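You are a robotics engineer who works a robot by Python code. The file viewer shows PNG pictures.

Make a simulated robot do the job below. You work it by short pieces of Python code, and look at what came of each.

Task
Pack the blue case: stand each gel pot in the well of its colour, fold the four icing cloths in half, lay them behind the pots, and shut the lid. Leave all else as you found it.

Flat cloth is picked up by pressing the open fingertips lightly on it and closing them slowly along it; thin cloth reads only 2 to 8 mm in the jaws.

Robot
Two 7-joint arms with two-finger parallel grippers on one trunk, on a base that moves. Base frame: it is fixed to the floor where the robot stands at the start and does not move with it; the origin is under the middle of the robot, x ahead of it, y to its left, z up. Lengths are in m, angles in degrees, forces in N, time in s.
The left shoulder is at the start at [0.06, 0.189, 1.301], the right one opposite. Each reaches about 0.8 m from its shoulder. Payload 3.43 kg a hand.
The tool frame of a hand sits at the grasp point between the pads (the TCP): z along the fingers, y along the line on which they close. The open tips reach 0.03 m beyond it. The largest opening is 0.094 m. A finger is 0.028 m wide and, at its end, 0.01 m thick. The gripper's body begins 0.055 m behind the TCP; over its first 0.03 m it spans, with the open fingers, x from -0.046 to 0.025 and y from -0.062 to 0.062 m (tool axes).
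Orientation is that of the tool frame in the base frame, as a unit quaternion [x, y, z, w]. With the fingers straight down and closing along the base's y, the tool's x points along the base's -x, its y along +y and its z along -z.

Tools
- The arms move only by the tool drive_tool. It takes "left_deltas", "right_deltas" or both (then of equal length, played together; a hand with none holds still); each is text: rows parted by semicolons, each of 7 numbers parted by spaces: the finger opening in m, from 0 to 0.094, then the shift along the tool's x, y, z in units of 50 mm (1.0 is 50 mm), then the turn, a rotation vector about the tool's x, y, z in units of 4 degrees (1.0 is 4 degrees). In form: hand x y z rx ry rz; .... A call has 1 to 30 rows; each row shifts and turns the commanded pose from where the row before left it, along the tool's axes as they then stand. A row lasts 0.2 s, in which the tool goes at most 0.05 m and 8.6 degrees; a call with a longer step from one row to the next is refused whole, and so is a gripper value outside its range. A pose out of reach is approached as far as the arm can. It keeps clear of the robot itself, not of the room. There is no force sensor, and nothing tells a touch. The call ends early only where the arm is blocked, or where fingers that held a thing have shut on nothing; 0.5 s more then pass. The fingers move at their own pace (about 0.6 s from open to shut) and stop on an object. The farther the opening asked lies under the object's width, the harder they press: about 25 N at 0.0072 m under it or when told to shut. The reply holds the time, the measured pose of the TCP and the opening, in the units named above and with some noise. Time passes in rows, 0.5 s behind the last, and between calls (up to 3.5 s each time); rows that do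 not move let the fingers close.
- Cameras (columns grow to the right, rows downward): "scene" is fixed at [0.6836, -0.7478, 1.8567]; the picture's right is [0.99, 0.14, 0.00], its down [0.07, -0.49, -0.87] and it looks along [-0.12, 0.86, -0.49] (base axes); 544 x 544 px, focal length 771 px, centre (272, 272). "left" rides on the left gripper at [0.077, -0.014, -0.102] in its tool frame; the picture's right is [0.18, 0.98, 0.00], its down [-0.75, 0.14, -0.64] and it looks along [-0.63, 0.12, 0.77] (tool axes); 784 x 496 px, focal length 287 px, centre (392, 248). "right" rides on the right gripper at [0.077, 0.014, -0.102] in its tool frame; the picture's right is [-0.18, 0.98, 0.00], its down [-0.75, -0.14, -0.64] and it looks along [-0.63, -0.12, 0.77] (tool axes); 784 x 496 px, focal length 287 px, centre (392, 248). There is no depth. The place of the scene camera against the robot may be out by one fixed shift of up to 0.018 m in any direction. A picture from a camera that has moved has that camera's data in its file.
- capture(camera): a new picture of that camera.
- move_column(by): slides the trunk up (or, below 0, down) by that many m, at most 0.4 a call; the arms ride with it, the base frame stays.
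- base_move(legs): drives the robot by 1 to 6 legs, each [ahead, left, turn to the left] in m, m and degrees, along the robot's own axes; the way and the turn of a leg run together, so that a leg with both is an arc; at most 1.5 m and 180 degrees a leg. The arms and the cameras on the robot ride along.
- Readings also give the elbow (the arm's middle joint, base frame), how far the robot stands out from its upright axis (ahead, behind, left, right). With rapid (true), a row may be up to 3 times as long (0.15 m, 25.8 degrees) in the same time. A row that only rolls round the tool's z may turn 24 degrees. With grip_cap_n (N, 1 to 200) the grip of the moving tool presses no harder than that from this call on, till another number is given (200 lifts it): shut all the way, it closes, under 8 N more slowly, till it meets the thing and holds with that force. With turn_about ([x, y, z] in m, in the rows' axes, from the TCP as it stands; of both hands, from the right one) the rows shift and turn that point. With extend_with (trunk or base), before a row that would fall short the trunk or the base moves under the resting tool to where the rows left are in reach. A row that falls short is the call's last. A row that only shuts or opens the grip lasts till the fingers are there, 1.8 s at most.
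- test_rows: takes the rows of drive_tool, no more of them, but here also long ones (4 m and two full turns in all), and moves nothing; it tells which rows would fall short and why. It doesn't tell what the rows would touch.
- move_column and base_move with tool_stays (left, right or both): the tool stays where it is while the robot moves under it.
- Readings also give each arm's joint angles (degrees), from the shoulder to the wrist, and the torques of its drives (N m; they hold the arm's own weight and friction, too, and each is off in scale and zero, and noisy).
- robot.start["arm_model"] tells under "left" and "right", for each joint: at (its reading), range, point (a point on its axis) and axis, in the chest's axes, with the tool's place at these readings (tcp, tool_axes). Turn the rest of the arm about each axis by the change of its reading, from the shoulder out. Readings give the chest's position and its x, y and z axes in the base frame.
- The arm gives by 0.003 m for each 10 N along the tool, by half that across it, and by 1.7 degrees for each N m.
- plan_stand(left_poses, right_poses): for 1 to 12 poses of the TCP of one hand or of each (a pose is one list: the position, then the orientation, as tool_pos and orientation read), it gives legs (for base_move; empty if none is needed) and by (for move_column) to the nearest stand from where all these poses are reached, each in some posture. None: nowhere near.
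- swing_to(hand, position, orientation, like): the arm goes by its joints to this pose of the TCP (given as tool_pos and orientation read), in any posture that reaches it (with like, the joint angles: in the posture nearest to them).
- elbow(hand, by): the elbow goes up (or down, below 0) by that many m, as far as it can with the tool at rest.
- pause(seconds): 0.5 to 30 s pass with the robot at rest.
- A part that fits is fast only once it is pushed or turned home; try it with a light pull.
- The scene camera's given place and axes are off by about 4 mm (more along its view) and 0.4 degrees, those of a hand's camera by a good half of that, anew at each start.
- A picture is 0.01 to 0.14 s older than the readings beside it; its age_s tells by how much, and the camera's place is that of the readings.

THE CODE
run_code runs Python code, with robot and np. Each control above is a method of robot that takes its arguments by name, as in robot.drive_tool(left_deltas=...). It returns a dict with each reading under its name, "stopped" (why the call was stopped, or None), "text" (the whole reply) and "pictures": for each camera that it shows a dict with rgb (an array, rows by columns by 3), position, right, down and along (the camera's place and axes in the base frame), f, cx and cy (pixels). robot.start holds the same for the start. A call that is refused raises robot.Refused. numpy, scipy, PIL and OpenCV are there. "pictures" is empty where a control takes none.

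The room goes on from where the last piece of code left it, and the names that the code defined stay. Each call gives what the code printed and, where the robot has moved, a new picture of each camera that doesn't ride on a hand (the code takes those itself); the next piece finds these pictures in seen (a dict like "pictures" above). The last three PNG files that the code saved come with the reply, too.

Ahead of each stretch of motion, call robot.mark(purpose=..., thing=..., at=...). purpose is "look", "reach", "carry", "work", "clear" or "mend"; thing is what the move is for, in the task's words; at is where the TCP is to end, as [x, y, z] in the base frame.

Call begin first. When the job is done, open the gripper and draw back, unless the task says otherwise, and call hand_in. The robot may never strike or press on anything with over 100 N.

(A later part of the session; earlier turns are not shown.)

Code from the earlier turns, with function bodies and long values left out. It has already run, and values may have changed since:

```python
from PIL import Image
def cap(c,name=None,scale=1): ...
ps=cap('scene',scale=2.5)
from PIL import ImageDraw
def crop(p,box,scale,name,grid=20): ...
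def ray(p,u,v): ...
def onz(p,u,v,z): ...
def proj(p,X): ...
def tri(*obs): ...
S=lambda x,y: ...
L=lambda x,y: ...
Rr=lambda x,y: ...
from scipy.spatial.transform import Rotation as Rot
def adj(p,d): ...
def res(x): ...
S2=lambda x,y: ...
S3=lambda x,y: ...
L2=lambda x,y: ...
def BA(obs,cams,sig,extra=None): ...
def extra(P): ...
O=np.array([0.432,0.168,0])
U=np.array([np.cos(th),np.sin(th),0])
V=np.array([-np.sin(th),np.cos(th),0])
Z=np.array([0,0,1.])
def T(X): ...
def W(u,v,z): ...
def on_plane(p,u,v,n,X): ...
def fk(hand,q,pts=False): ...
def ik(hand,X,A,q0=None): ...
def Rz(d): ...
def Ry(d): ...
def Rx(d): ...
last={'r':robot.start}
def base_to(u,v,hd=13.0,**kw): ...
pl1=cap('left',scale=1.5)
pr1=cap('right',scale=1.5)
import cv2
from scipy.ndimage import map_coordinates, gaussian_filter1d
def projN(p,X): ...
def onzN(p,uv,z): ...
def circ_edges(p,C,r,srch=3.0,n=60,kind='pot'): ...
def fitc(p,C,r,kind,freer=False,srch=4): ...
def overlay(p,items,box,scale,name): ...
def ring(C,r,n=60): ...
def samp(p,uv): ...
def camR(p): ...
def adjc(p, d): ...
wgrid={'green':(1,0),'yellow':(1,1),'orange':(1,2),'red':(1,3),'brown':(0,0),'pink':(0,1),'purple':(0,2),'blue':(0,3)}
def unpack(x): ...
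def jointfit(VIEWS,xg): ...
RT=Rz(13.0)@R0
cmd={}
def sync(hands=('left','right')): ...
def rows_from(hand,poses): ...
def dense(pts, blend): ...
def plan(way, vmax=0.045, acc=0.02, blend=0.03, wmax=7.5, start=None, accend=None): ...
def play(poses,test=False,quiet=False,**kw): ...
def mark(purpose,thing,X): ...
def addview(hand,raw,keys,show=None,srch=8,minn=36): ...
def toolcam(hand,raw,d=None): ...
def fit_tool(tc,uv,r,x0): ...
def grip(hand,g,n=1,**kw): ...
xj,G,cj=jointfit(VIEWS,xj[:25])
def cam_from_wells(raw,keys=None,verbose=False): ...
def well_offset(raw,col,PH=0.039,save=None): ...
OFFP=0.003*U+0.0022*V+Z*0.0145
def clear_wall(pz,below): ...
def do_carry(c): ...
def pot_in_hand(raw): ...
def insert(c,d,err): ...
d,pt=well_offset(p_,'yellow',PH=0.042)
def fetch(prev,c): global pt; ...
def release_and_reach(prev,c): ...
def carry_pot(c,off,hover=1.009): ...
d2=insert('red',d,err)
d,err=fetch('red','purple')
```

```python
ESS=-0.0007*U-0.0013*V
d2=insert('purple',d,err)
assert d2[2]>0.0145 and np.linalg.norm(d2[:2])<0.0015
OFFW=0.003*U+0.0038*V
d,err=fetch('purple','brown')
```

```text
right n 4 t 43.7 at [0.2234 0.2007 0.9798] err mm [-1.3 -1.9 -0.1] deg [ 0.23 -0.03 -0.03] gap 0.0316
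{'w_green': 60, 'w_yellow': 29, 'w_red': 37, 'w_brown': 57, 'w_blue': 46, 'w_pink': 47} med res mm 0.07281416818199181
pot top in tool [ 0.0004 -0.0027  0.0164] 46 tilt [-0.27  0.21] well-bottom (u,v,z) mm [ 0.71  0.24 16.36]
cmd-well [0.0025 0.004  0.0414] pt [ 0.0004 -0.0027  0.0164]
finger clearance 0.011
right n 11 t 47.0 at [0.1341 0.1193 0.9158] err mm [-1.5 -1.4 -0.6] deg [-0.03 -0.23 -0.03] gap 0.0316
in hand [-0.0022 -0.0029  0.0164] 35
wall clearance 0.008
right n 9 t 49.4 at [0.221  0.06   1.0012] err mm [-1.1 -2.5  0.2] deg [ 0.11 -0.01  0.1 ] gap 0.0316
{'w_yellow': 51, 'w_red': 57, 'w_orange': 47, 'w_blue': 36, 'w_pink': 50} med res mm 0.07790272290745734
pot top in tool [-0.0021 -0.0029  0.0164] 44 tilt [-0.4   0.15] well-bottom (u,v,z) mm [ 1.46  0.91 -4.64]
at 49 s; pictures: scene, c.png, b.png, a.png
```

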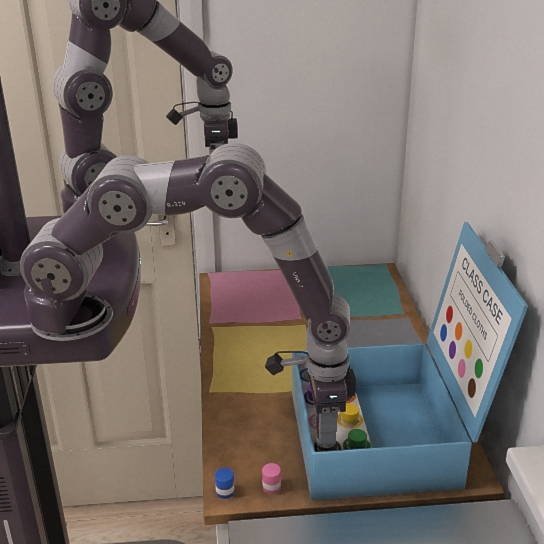

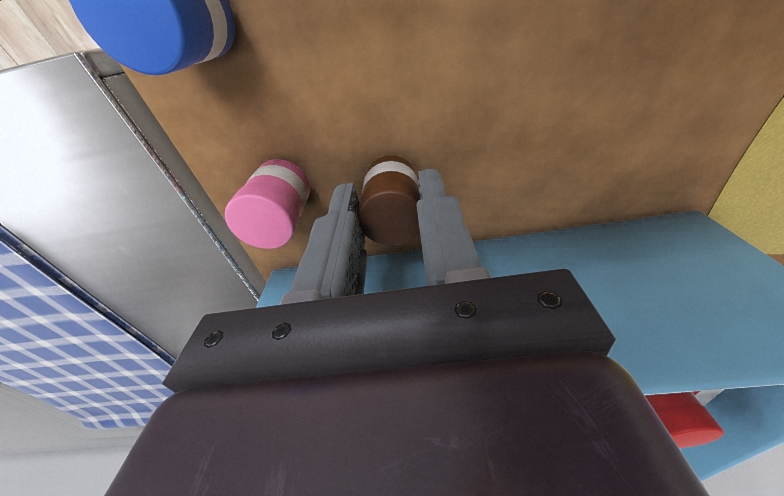

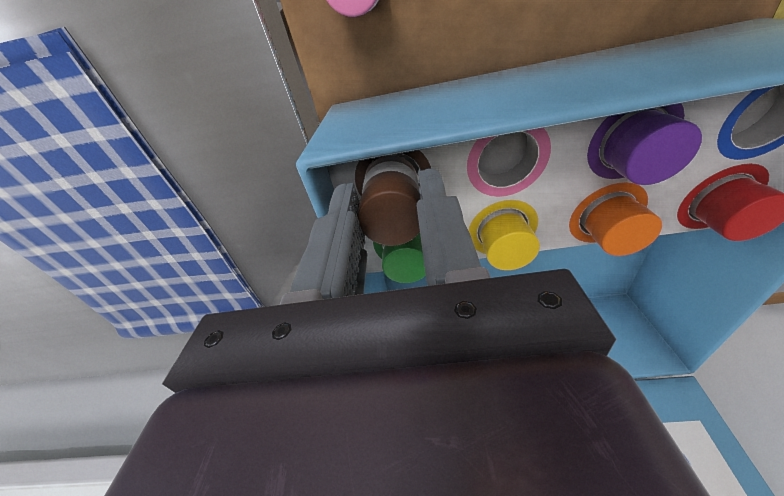

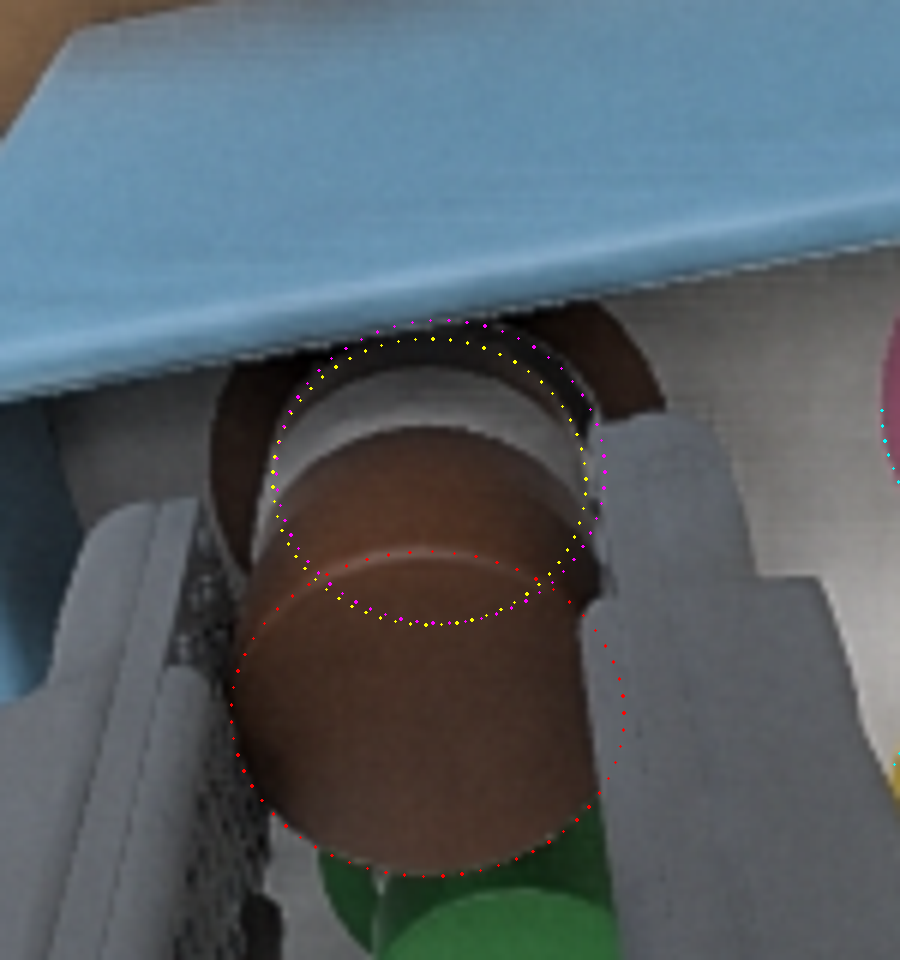

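```python
ESS=-0.0011*U-0.0021*V
d2=insert('brown',d,err)
assert d2[2]>0.0145 and np.linalg.norm(d2[:2])<0.0015
OFFW=0.004*U+0.0045*V;OFFP=0.0048*U+0.003*V+Z*0.0145
d,err=fetch('brown','pink')
```

```text
right n 4 t 50.5 at [0.2231 0.0609 0.9797] err mm [-0.4 -2.3 -0.5] deg [0.01 0.11 0.1 ] gap 0.0316
{'w_yellow': 46, 'w_red': 41, 'w_orange': 45, 'w_pink': 48} med res mm 0.05650968878720755
pot top in tool [-0.0018 -0.0029  0.0164] 43 tilt [-0.21  0.27] well-bottom (u,v,z) mm [-0.81 -0.29 17.52]
cmd-well [0.0015 0.0045 0.0416] pt [-0.0018 -0.0029  0.0164]
finger clearance 0.0096
right n 10 t 54.4 at [0.1278 0.0547 0.9164] err mm [-0.1 -1.5  0. ] deg [0.14 0.21 0.1 ] gap 0.0316
in hand [ 0.0008 -0.0028  0.0164] 50
wall clearance 0.0121
right n 10 t 56.9 at [0.2261 0.132  1.0005] err mm [-0.2 -1.1 -0.5] deg [ 0.11 -0.01 -0.03] gap 0.0316
{'w_green': 14, 'w_yellow': 13, 'w_red': 63, 'w_orange': 36, 'w_brown': 14, 'w_blue': 55} med res mm 0.08048866544914032
pot top in tool [ 0.0006 -0.003   0.0164] 46 tilt [-0.44  0.04] well-bottom (u,v,z) mm [-1.03 -0.94 -4.3 ]
at 57 s; pictures: scene, c.png, b.png, a.png
```

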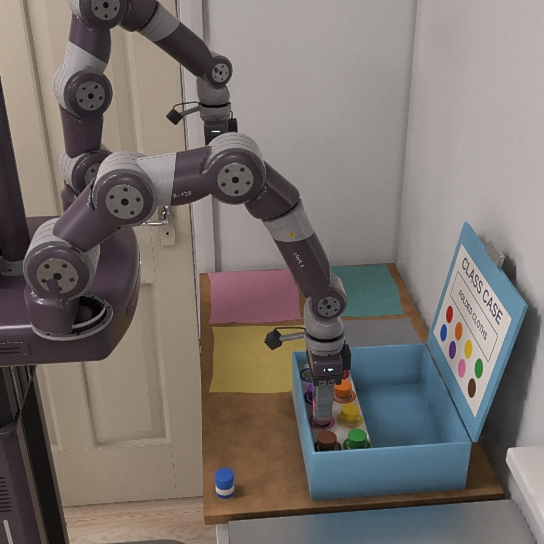

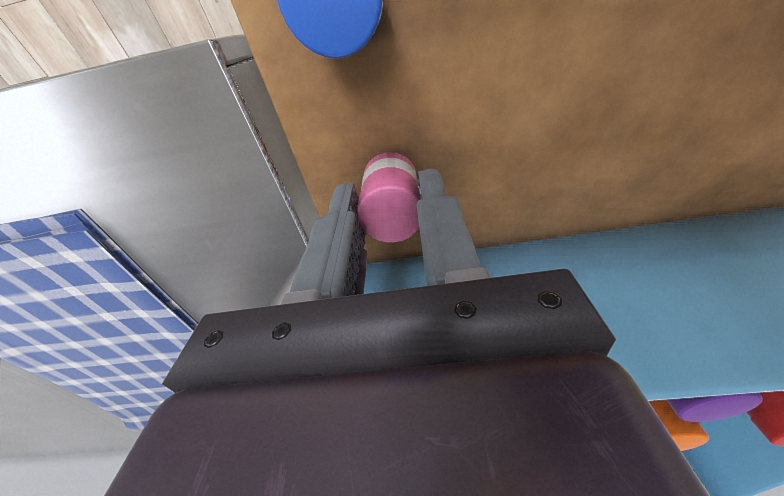

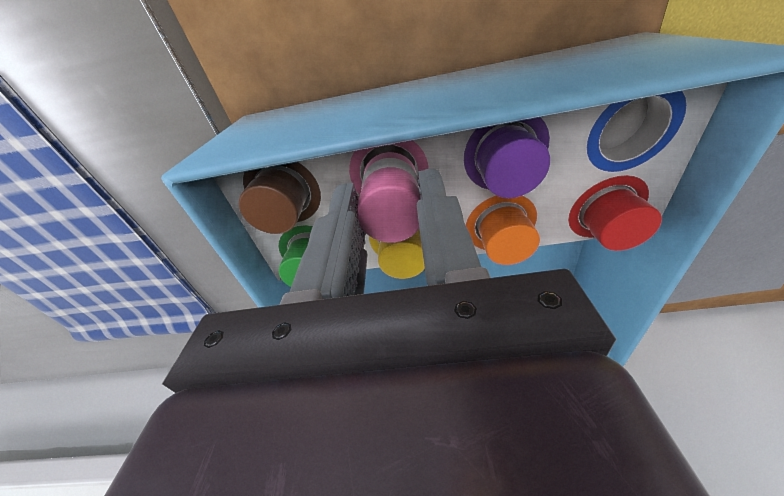

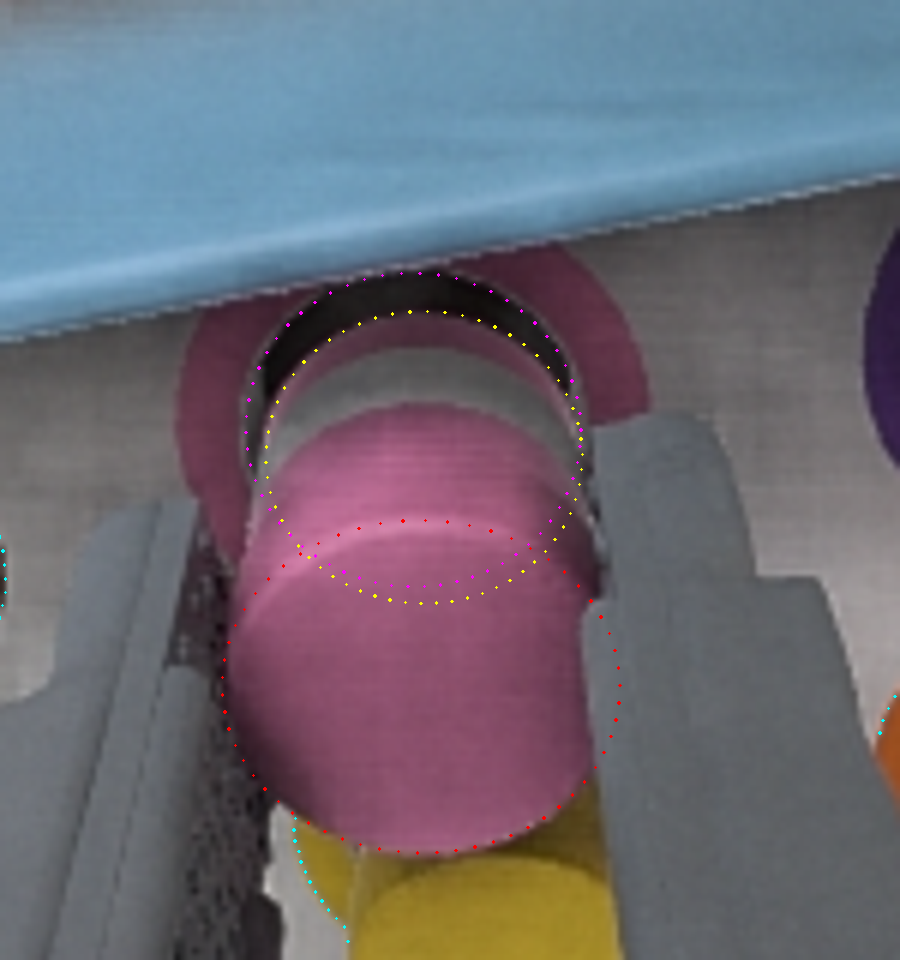

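```python
import inspect
def circ_edges(p,C,r,srch=3.0,n=60,kind='pot'):
    a=np.linspace(0,2*np.pi,n,endpoint=False);e=np.c_[np.cos(a),np.sin(a),0*a]
    uv=projN(p,C+r*e);tg=projN(p,C+r*e+1e-4*np.c_[-e[:,1],e[:,0],0*a])-uv
    nr=np.c_[tg[:,1],-tg[:,0]];nr/=np.linalg.norm(nr,axis=1)[:,None]
    nr*=np.sign(((uv-projN(p,C))*nr).sum(1))[:,None]
    s=np.arange(-srch-1.5,srch+1.51,.25)
    pr_=samp(p,uv[:,None]+nr[:,None]*s[None,:,None])
    g=gaussian_filter1d(pr_.min(-1),2,axis=1,order=1)*4 if kind=='well' else np.linalg.norm(gaussian_filter1d(pr_,2,axis=1,order=1),axis=-1)*4
    g2=g.copy();g2[:,np.abs(s)>srch]=-1e9;out=[]
    for i in range(n):
        j=g2[i].argmax()
        if abs(s[j])>=srch-.01 or g[i,j]<10: continue
        den=g[i,j-1]-2*g[i,j]+g[i,j+1];o=0.5*(g[i,j-1]-g[i,j+1])/den if den<0 else 0
        q=uv[i]+nr[i]*(s[j]+o*.25)
        if not(2<q[0]<p['rgb'].shape[1]-2 and 2<q[1]<p['rgb'].shape[0]-2): continue
        if kind=='well':
            oc,ic=samp(p,np.array([q+nr[i]*2,q-nr[i]*2]))
            if oc.max()-oc.min()>0.13*oc.max() or oc.min()<65 or ic.max()-ic.min()<0.25*ic.max(): continue
        out.append(q)
    return np.array(out).reshape(-1,2)
p_=cap('right','b.png');d,pt=well_offset(p_,'pink',PH=0.042)
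ESS=-0.0004*U-0.0013*V
d2=insert('pink',d,err)
assert d2[2]>0.0145 and np.linalg.norm(d2[:2])<0.0015
OFFW=0.0026*U+0.0042*V;OFFP=0.0042*U+0.003*V+Z*0.0145
d,err=fetch('pink','blue')
```

```text
{'w_green': 21, 'w_purple': 40, 'w_yellow': 16, 'w_red': 63, 'w_orange': 47, 'w_brown': 35, 'w_blue': 66, 'w_pink': 25} med res mm 0.09285919796947484
pot top in tool [ 0.0007 -0.0029  0.0164] 47 tilt [-0.4   0.06] well-bottom (u,v,z) mm [-1.04 -0.97 -4.24]
right n 4 t 58.1 at [0.2246 0.1313 0.9798] err mm [-0.8 -1.  -0.1] deg [ 0.    0.   -0.03] gap 0.0316
{'w_green': 20, 'w_purple': 35, 'w_yellow': 20, 'w_red': 63, 'w_orange': 42, 'w_brown': 32, 'w_blue': 63} med res mm 0.08626970636150741
pot top in tool [ 0.0006 -0.0028  0.0164] 47 tilt [-0.44  0.06] well-bottom (u,v,z) mm [ 0.08 -0.45 16.38]
cmd-well [0.0033 0.0037 0.0413] pt [ 0.0006 -0.0028  0.0164]
finger clearance 0.0116
right n 13 t 61.7 at [0.0441 0.0513 0.9162] err mm [-0.5 -1.7 -0.2] deg [0.13 0.1  0.1 ] gap 0.0316
in hand [ 0.0004 -0.0032  0.0164] 38
wall clearance 0.0106
right n 13 t 64.9 at [0.2235 0.2712 1.001 ] err mm [-1.  -1.5  0. ] deg [0.24 0.09 0.1 ] gap 0.0316
{'w_green': 59, 'w_purple': 39, 'w_yellow': 54, 'w_red': 12, 'w_orange': 20, 'w_brown': 32, 'w_blue': 21, 'w_pink': 37} med res mm 0.07643395743026776
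pot top in tool [ 0.0002 -0.003   0.0164] 41 tilt [-0.35  0.2 ] well-bottom (u,v,z) mm [-0.32  0.21 -4.97]
at 65 s; pictures: scene, c.png, b.png, a.png
```

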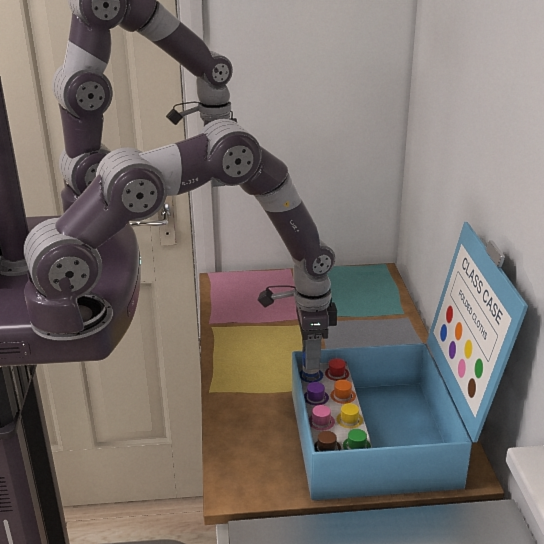

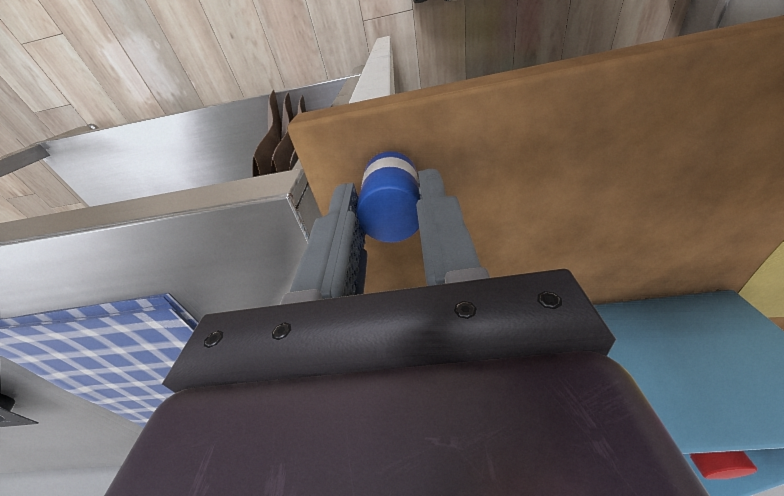

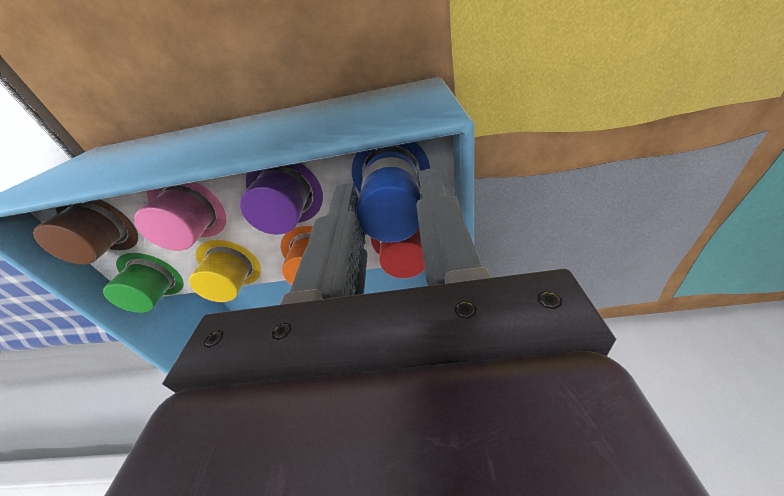

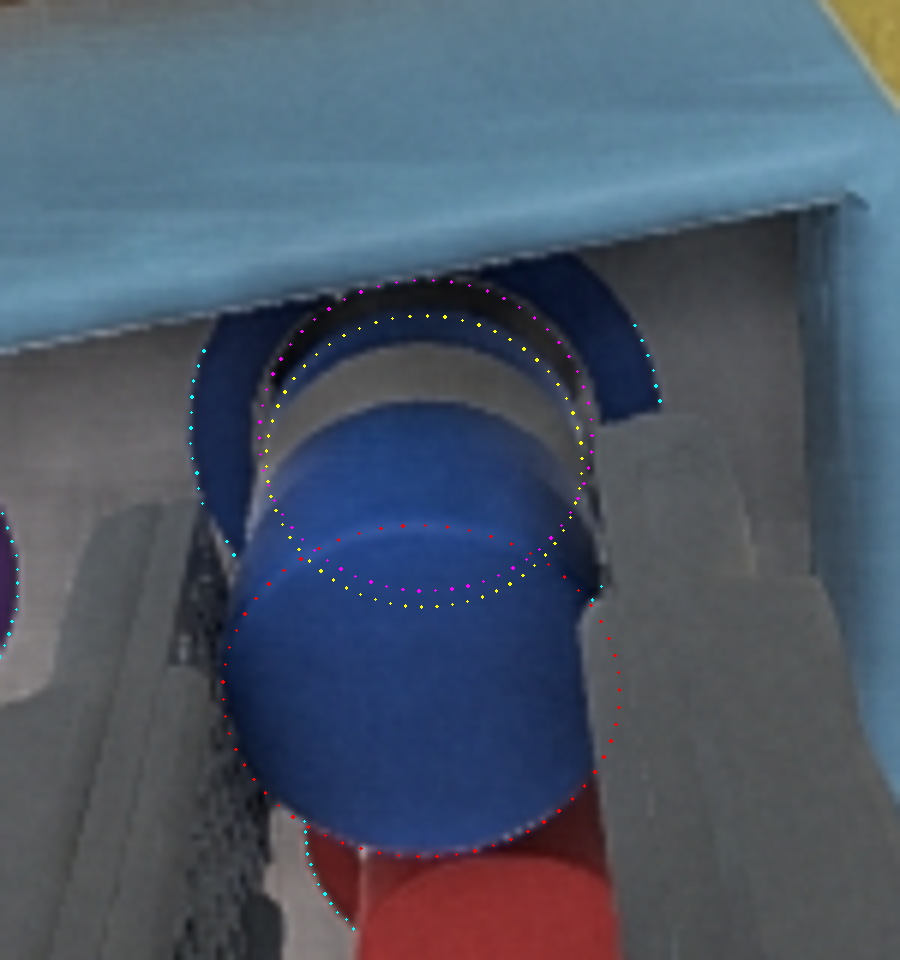

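```python
ESS=-0.0008*U-0.0014*V
d2=insert('blue',d,err)
print(last['r']['text'])
# top-down maps
def topdown(c,raw,z,ur=(-0.02,0.54),vr=(-0.02,0.90),k=1400):
    us=np.arange(ur[1],ur[0],-1/k);vs=np.arange(vr[1],vr[0],-1/k)
    uu,vv=np.meshgrid(us,vs,indexing='ij');X=O+uu[...,None]*U+vv[...,None]*V+z*Z
    uv=projN(c,X.reshape(-1,3)).reshape(uu.shape+(2,)).astype('float32')-.5
    im=cv2.remap(raw['rgb'].astype('uint8'),uv[...,0],uv[...,1],cv2.INTER_CUBIC)
    im=Image.fromarray(im);d=ImageDraw.Draw(im)
    for u in np.arange(np.ceil(ur[0]*20)/20,ur[1],.05):
        y=(ur[1]-u)*k;d.line([(0,y),(12,y)],fill=(255,0,0));d.text((14,y-5),'%.2f'%u,fill=(255,0,0))
        for v in np.arange(np.ceil(vr[0]*20)/20,vr[1],.05):
            x=(vr[1]-v)*k;d.line([(x-2,y),(x+2,y)],fill=(0,0,0));d.line([(x,y-2),(x,y+2)],fill=(0,0,0))
    for v in np.arange(np.ceil(vr[0]*20)/20,vr[1],.05):
        x=(vr[1]-v)*k;d.line([(x,0),(x,12)],fill=(255,0,0));d.text((x+2,12),'%.2f'%v,fill=(255,0,0))
    return im
SC=cj[0]
topdown(SC,ps,0.8615).save('a.png');topdown(cj[3],pl1,0.8615).save('b.png');topdown(cj[4],pr1,0.8615).save('c.png')
```

```text
right n 4 t 66.5 at [0.2236 0.2714 0.9794] err mm [-0.5 -1.4 -0.2] deg [ 0.23 -0.03  0.1 ] gap 0.0316
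{'w_green': 56, 'w_purple': 36, 'w_yellow': 52, 'w_red': 20, 'w_orange': 19, 'w_brown': 26, 'w_pink': 38} med res mm 0.08969908449653688
pot top in tool [ 0.0006 -0.003   0.0164] 46 tilt [-0.33  0.23] well-bottom (u,v,z) mm [ 0.1   0.22 16.46]
cmd-well [0.0018 0.0043 0.0411] pt [ 0.0006 -0.003   0.0164]
time_s: 66.5
left_tool_pos: [0.354, 0.7899, 1.252]
left_orientation: [-0.109, 0.994, -0.003, -0.002]
left_finger_gap: 0.094
left_joint angles: [24.9, 1.2, 4.7, 126.3, 0.1, 48.1, -25.2]
left_joint torques: [0.33, -6.24, -5.87, -4.01, 0.0, 0.04, 0.0]
left_elbow: [0.176, 0.6529, 1.6138]
right_tool_pos: [0.5888, 0.4827, 0.9794]
right_orientation: [-0.114, 0.993, 0.002, 0.0]
right_finger_gap: 0.0316
right_joint angles: [-18.9, 52.4, 19.5, 82.2, 0.5, 25.7, 18.1]
right_joint torques: [0.32, -15.92, -8.1, -2.81, 0.01, 0.11, 0.01]
right_elbow: [0.4611, 0.402, 1.414]
right joints allow a turn about the tool's z of: [150.0, -190.0]
trunk travel left (down, up): [-0.873, 0.117]
robot x, y, heading: [0.1168, 0.4241, 12.6]
stands out: [0.53, 0.24, 0.37, 0.27]
chest position: [0.1176, 0.4237, 1.3005]
chest axes: [[0.9756, 0.2197, -0.0015], [-0.2197, 0.9756, -0.0007], [0.0013, 0.0011, 1.0]]
at 67 s; pictures: scene, a.png, b.png, c.png
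```

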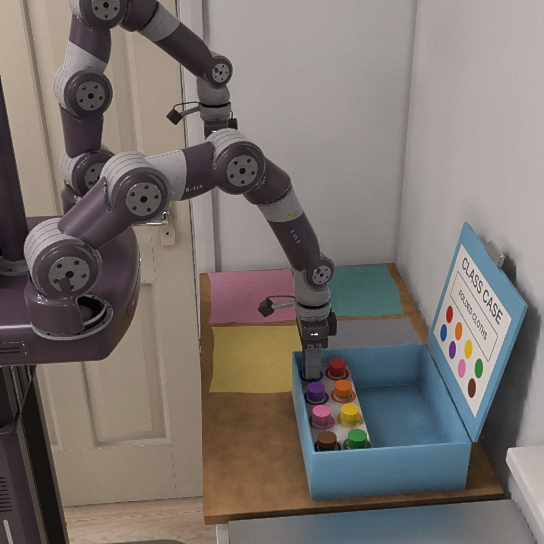

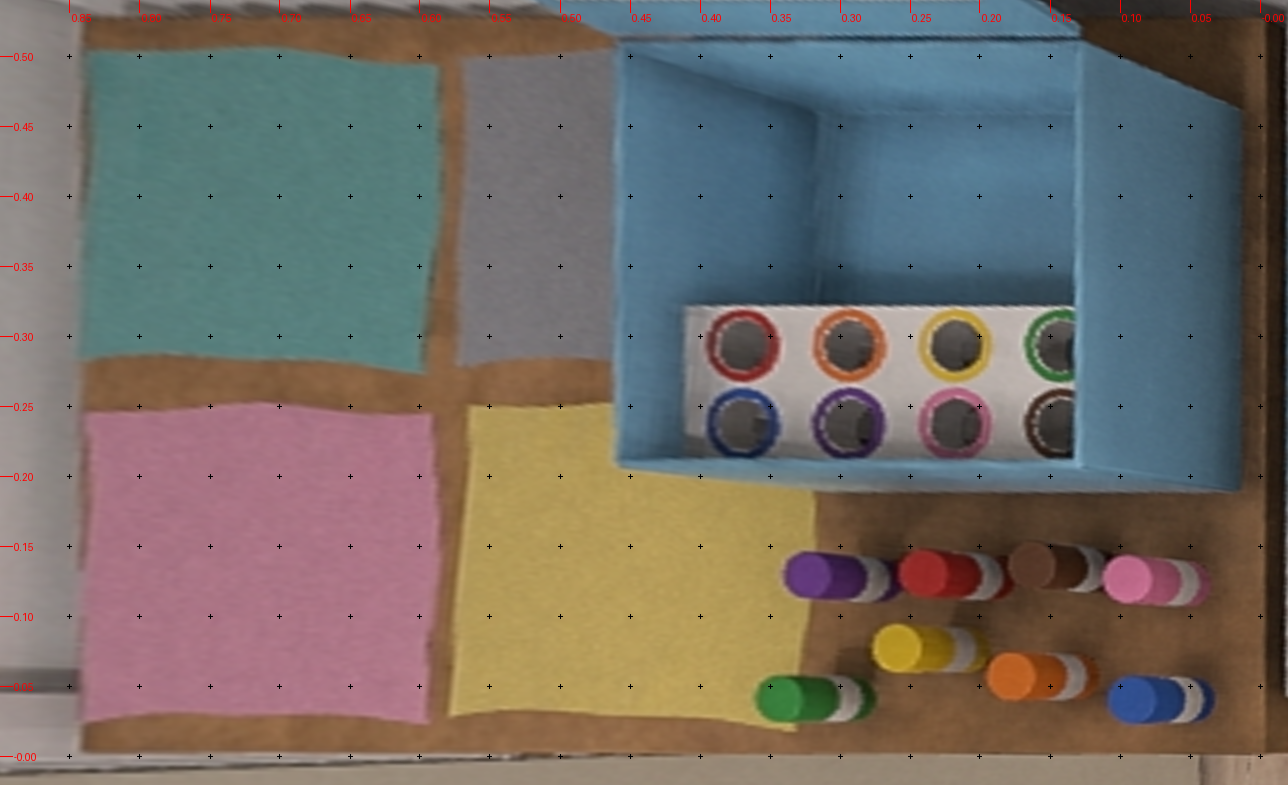

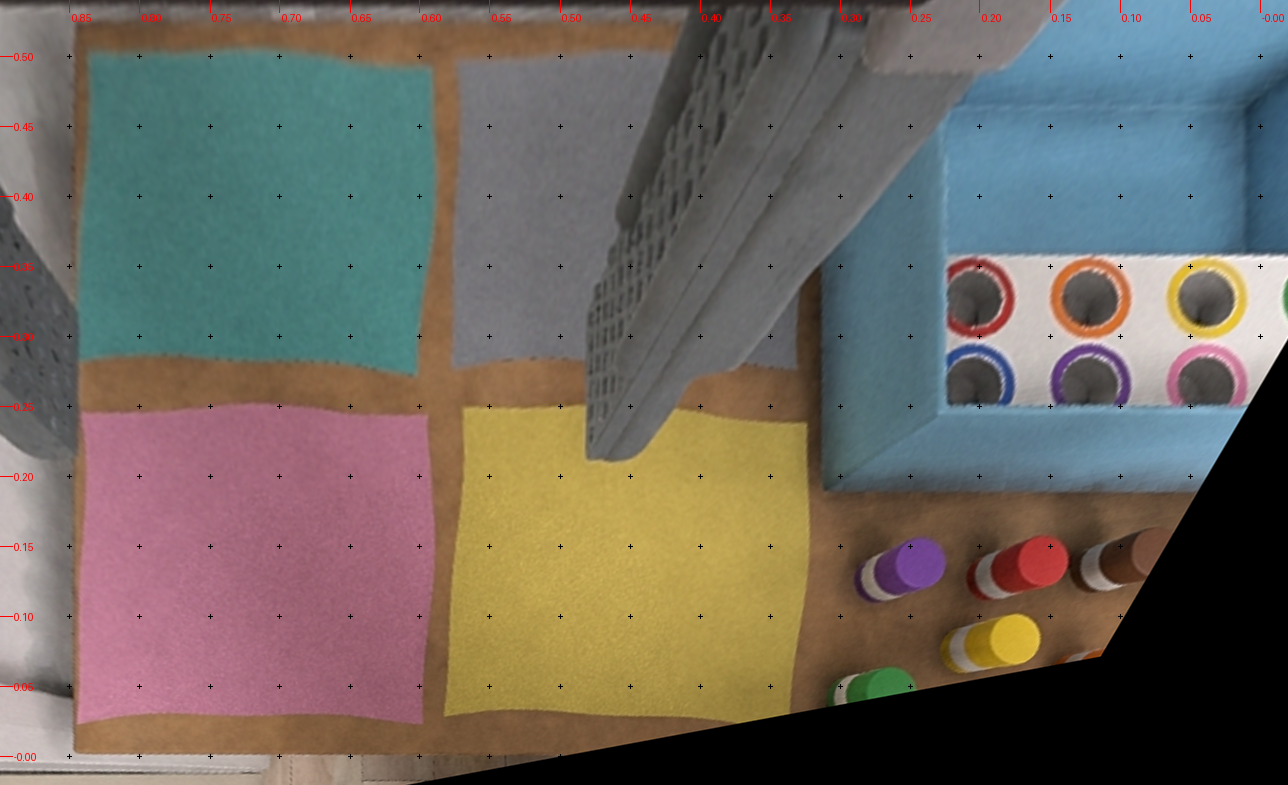

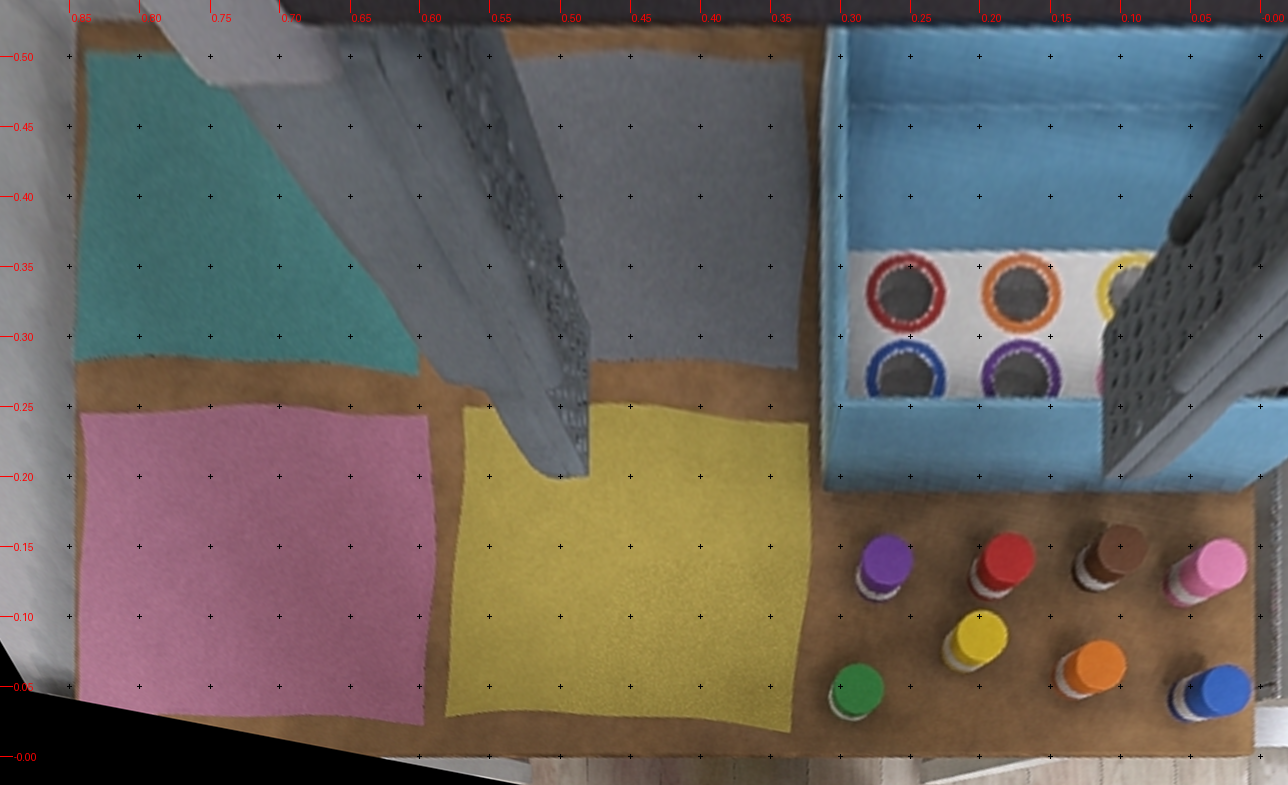

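```python
RC=Rz(90)@RT
def RCt(t): return Rot.from_rotvec(-V*np.radians(t)).as_matrix()@RC   # fingers pointing away from the robot by t degrees
print(Rz(-13)@RCt(25))
def check(hand,uc,vc,X,R,zc=1.3):
    Xc=Rz(-13)@(X-W(uc,vc,zc));q,e,a=ik(hand,Xc,Rz(-13)@R,[0,40,20,90,0,30,0]);return np.round(q),round(e,1),round(a,1)
for uc,vc,name,pts in ((-0.125,0.32,'A',[(0.135,0.448,.89,0),(0.135,0.448,1.1,0),(0.391,0.449,.89,0),(0.391,0.449,1.11,0),(0.38,0.163,1.11,10),(0.42,0.163,.99,25),(0.35,0.163,.915,0)]),(-0.125,0.53,'B',[(0.137,0.715,.89,0),(0.39,0.715,.89,0),(0.39,0.715,1.11,0),(0.39,0.715,1.11,10)])):
    for u,v,z,t in pts:
        print(name,(u,v,z,t),check('left',uc,vc,W(u,v+.085,z),RCt(t)),check('right',uc,vc,W(u,v-.085,z),RCt(t)))
sync(['left'])
X0=cmd['right'][0]
Rp=W(0.135-0.125,0.365,0.95);Lp=W(0.144-0.125,0.535,0.95)
way={'right':[(X0+Z*0.07,RT,0.04),(W(0.10,0.325,1.045),Rz(45)@RT,0.05),(Rp,RC,0.05)],
     'left':[(cmd['left'][0]+(Lp-cmd['left'][0])*0.25,Rz(22)@RT,0.08),(cmd['left'][0]+(Lp-cmd['left'][0])*0.65,Rz(60)@RT,0.06),(Lp,RC,0.05)]}
pz=plan(way,blend=[0.03,0.06]);play(pz,test=True);print(clear_wall(pz,0.03))
X=np.array(last['r']['right_tool_pos']);R=cmd['right'][1]
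p_=robot.capture(camera='scene')['pictures']['scene']
overlay(p_,[(projN(SC,[X+R@np.array([0.078,0.014,-0.102+k]) for k in (0,.01,.02)]),(255,0,0)),(projN(SC,[X+R@np.array([a,b,c_]) for a in (-.046,.025) for b in (-.062,.062) for c_ in (-.055,-.085)]),(0,255,0))],(240,260,360,390),8,'a.png')
```

```text
[[-0.     -0.9063  0.4226]
 [-1.      0.     -0.    ]
 [-0.     -0.4226 -0.9063]]
A (0.135, 0.448, 0.89, 0) (array([  7.,  45.,  51., 105.,  -0., -21.,  83.]), np.float64(0.0), np.float64(0.0)) (array([-49.,  52.,  37.,  94.,   0.,  -3., -41.]), np.float64(0.0), np.float64(0.0))
A (0.135, 0.448, 1.1, 0) (array([  7.,   5.,  29., 138.,   0.,   7.,  83.]), np.float64(0.0), np.float64(0.0)) (array([-49.,  17.,  25., 117.,  -0.,  21., -41.]), np.float64(0.0), np.float64(0.0))
A (0.391, 0.449, 0.89, 0) (array([ 3., 71., 17., 67.,  0., 25., 87.]), np.float64(0.0), np.float64(0.0)) (array([-27.,  83.,   7.,  51.,  -0.,  39., -63.]), np.float64(0.0), np.float64(0.0))
A (0.391, 0.449, 1.11, 0) (array([ 3., 39., 14., 84.,  0., 43., 87.]), np.float64(0.0), np.float64(0.0)) (array([-27.,  51.,   8.,  69.,  -0.,  53., -63.]), np.float64(0.0), np.float64(0.0))
A (0.38, 0.163, 1.11, 10) (array([-32.,  44.,  14.,  75.,  -8.,  39., 128.]), np.float64(0.0), np.float64(0.0)) (array([   7.,   31.,   20.,   93.,    3.,   26., -100.]), np.float64(0.0), np.float64(0.0))
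A (0.42, 0.163, 0.99, 25) (array([-33.,  67.,   0.,  81., 126., -16.,  -6.]), np.float64(0.0), np.float64(0.0)) (array([  7.,  43.,  36.,  80., -45.,  -4., -52.]), np.float64(0.0), np.float64(0.0))
A (0.35, 0.163, 0.915, 0) (array([-32.,  73.,  13.,  62.,   0.,  33., 122.]), np.float64(0.0), np.float64(0.0)) (array([  7.,  60.,  23.,  78.,  -0.,  19., -97.]), np.float64(0.0), np.float64(0.0))
B (0.137, 0.715, 0.89, 0) (array([ 22.,  46.,  49., 103.,  -0., -18.,  68.]), np.float64(0.0), np.float64(0.0)) (array([-55.,  56.,  31.,  87.,  -0.,   6., -35.]), np.float64(0.0), np.float64(0.0))
B (0.39, 0.715, 0.89, 0) (array([10., 72., 16., 65.,  0., 27., 80.]), np.float64(0.0), np.float64(0.0)) (array([-32.,  93.,  -0.,  39.,  -0.,  48., -58.]), np.float64(0.0), np.float64(0.0))
B (0.39, 0.715, 1.11, 0) (array([10., 40., 13., 83.,  0., 44., 80.]), np.float64(0.0), np.float64(0.0)) (array([-32.,  64., -12.,  73.,  -0.,  54., -58.]), np.float64(4.6), np.float64(1.2))
B (0.39, 0.715, 1.11, 10) (array([11., 34., 17., 91.,  4., 28., 75.]), np.float64(0.0), np.float64(0.0)) (array([-35.,  51.,   8.,  69.,  -8.,  44., -50.]), np.float64(0.0), np.float64(0.0))
17 every row is in reach
0.010582710096409532
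at 67 s; pictures: scene, a.png
```

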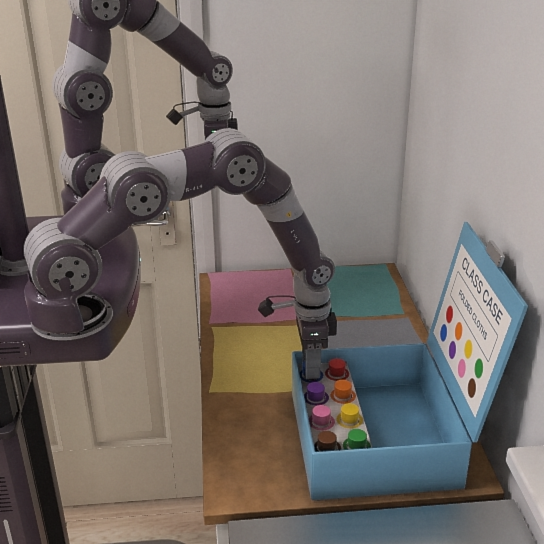

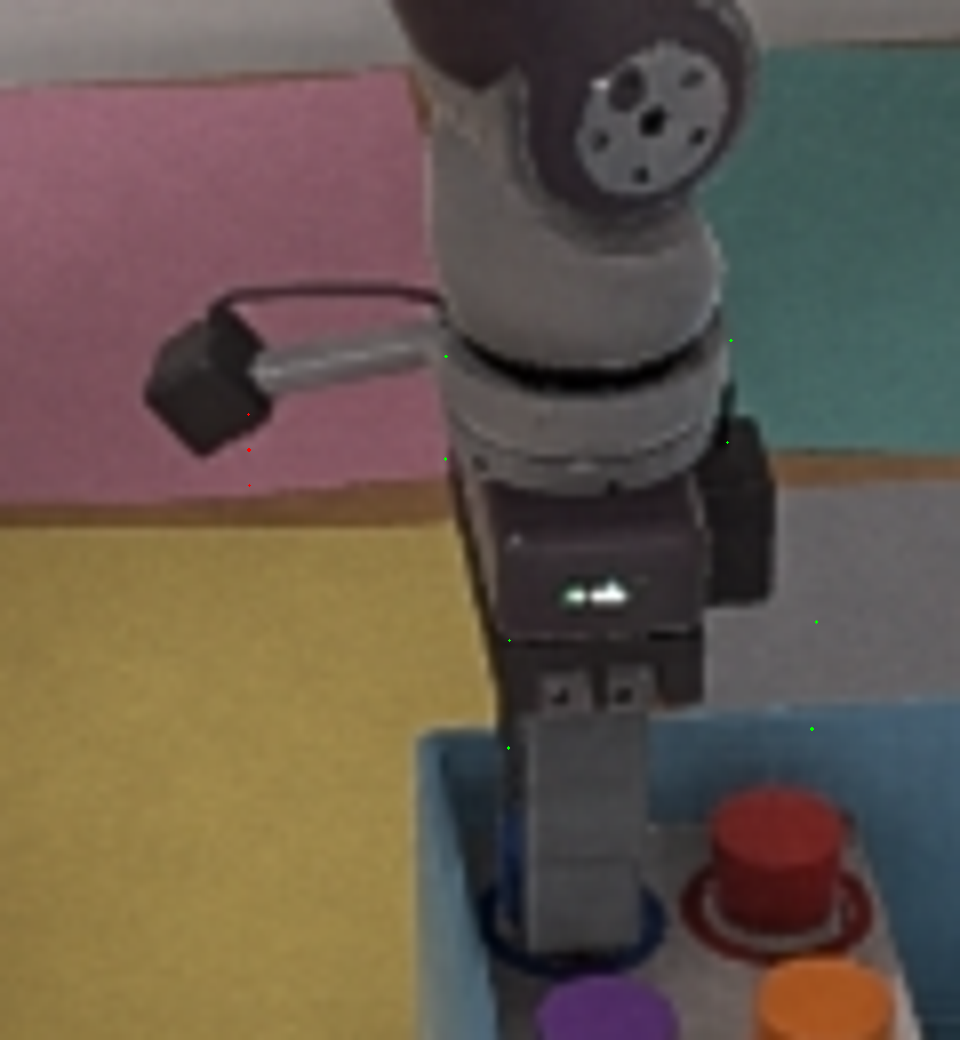

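```python
mark('clear','blue gel pot',X0+Z*0.07)
play({'right':[(X0,RT,0.040)]},quiet=True)
mark('reach','yellow icing cloth',W(0.135,0.365,0.889))
r=play(pz)
r=base_to(-0.125,0.32);sync()
for h in cmd: print(h,T(cmd[h][0]),Rot.from_matrix(cmd[h][1]@RC.T).as_rotvec(degrees=True))
pl7=cap('left','b.png',scale=1.5);pr7=cap('right','c.png',scale=1.5)
```

```text
right n 17 t 72.0 at [0.0088 0.3632 0.9505] err mm [-1.2 -1.8  0.5] deg [-0.02 -0.16  0.07] gap 0.0496
left n 17 t 72.0 at [0.0171 0.5346 0.9511] err mm [-1.9 -0.4  1.1] deg [0.   0.   0.07] gap 0.0496
base [-0.1251  0.3186] 13.2 None
left [0.1415 0.5366 0.951 ] [-0.0897  0.0713  0.6469]
right [0.135  0.3656 0.9504] [ 0.0897 -0.0713  0.6469]
at 74 s; pictures: scene, b.png, c.png
```

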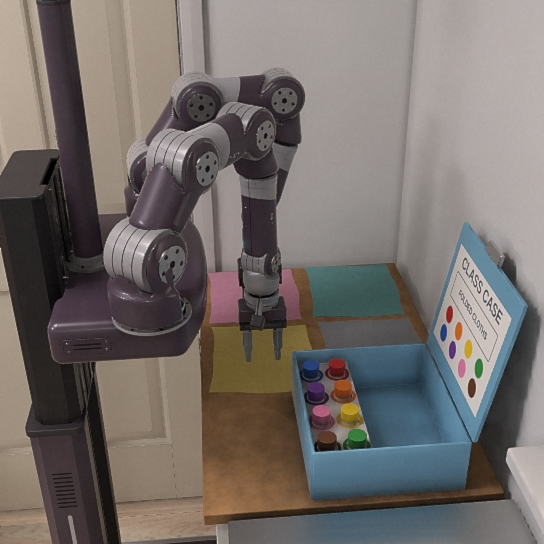

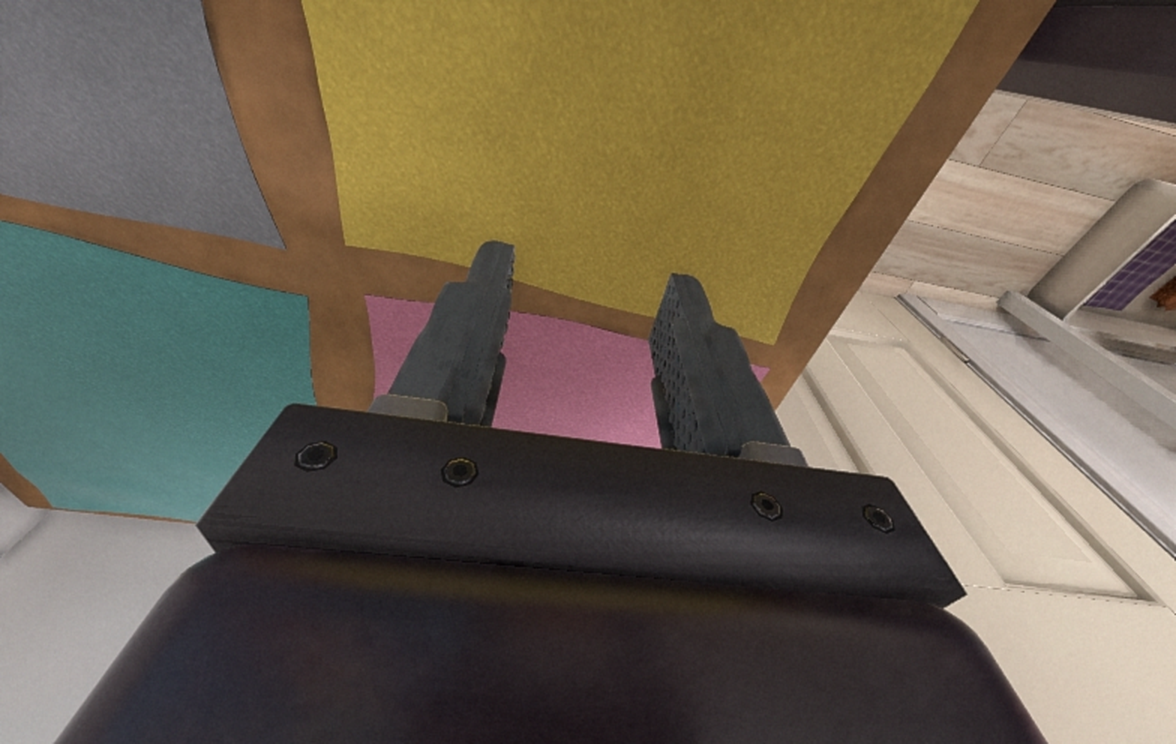

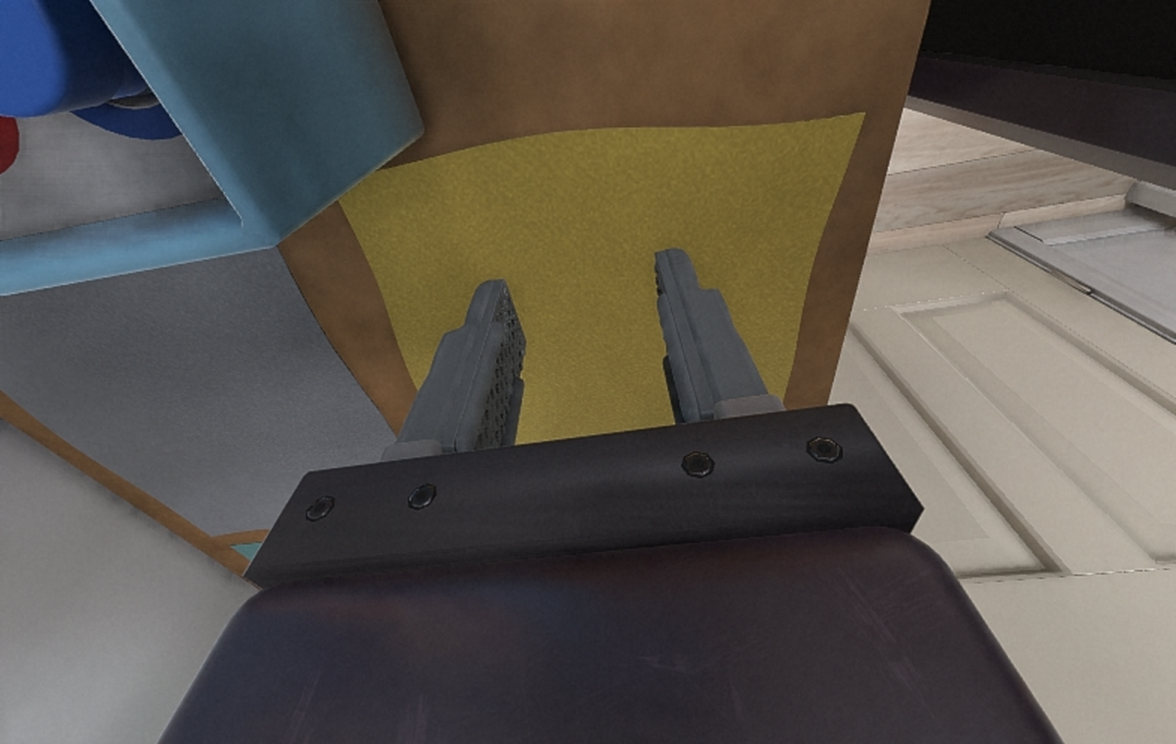

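```python
crop(pl7,(170,140,540,270),3.5,'a.png',10)
crop(pl7,(310,150,480,250),7,'b.png',10)
crop(pr7,(230,50,620,250),3.3,'c.png',10)
```

```text
at 74 s; pictures: a.png, b.png, c.png
```

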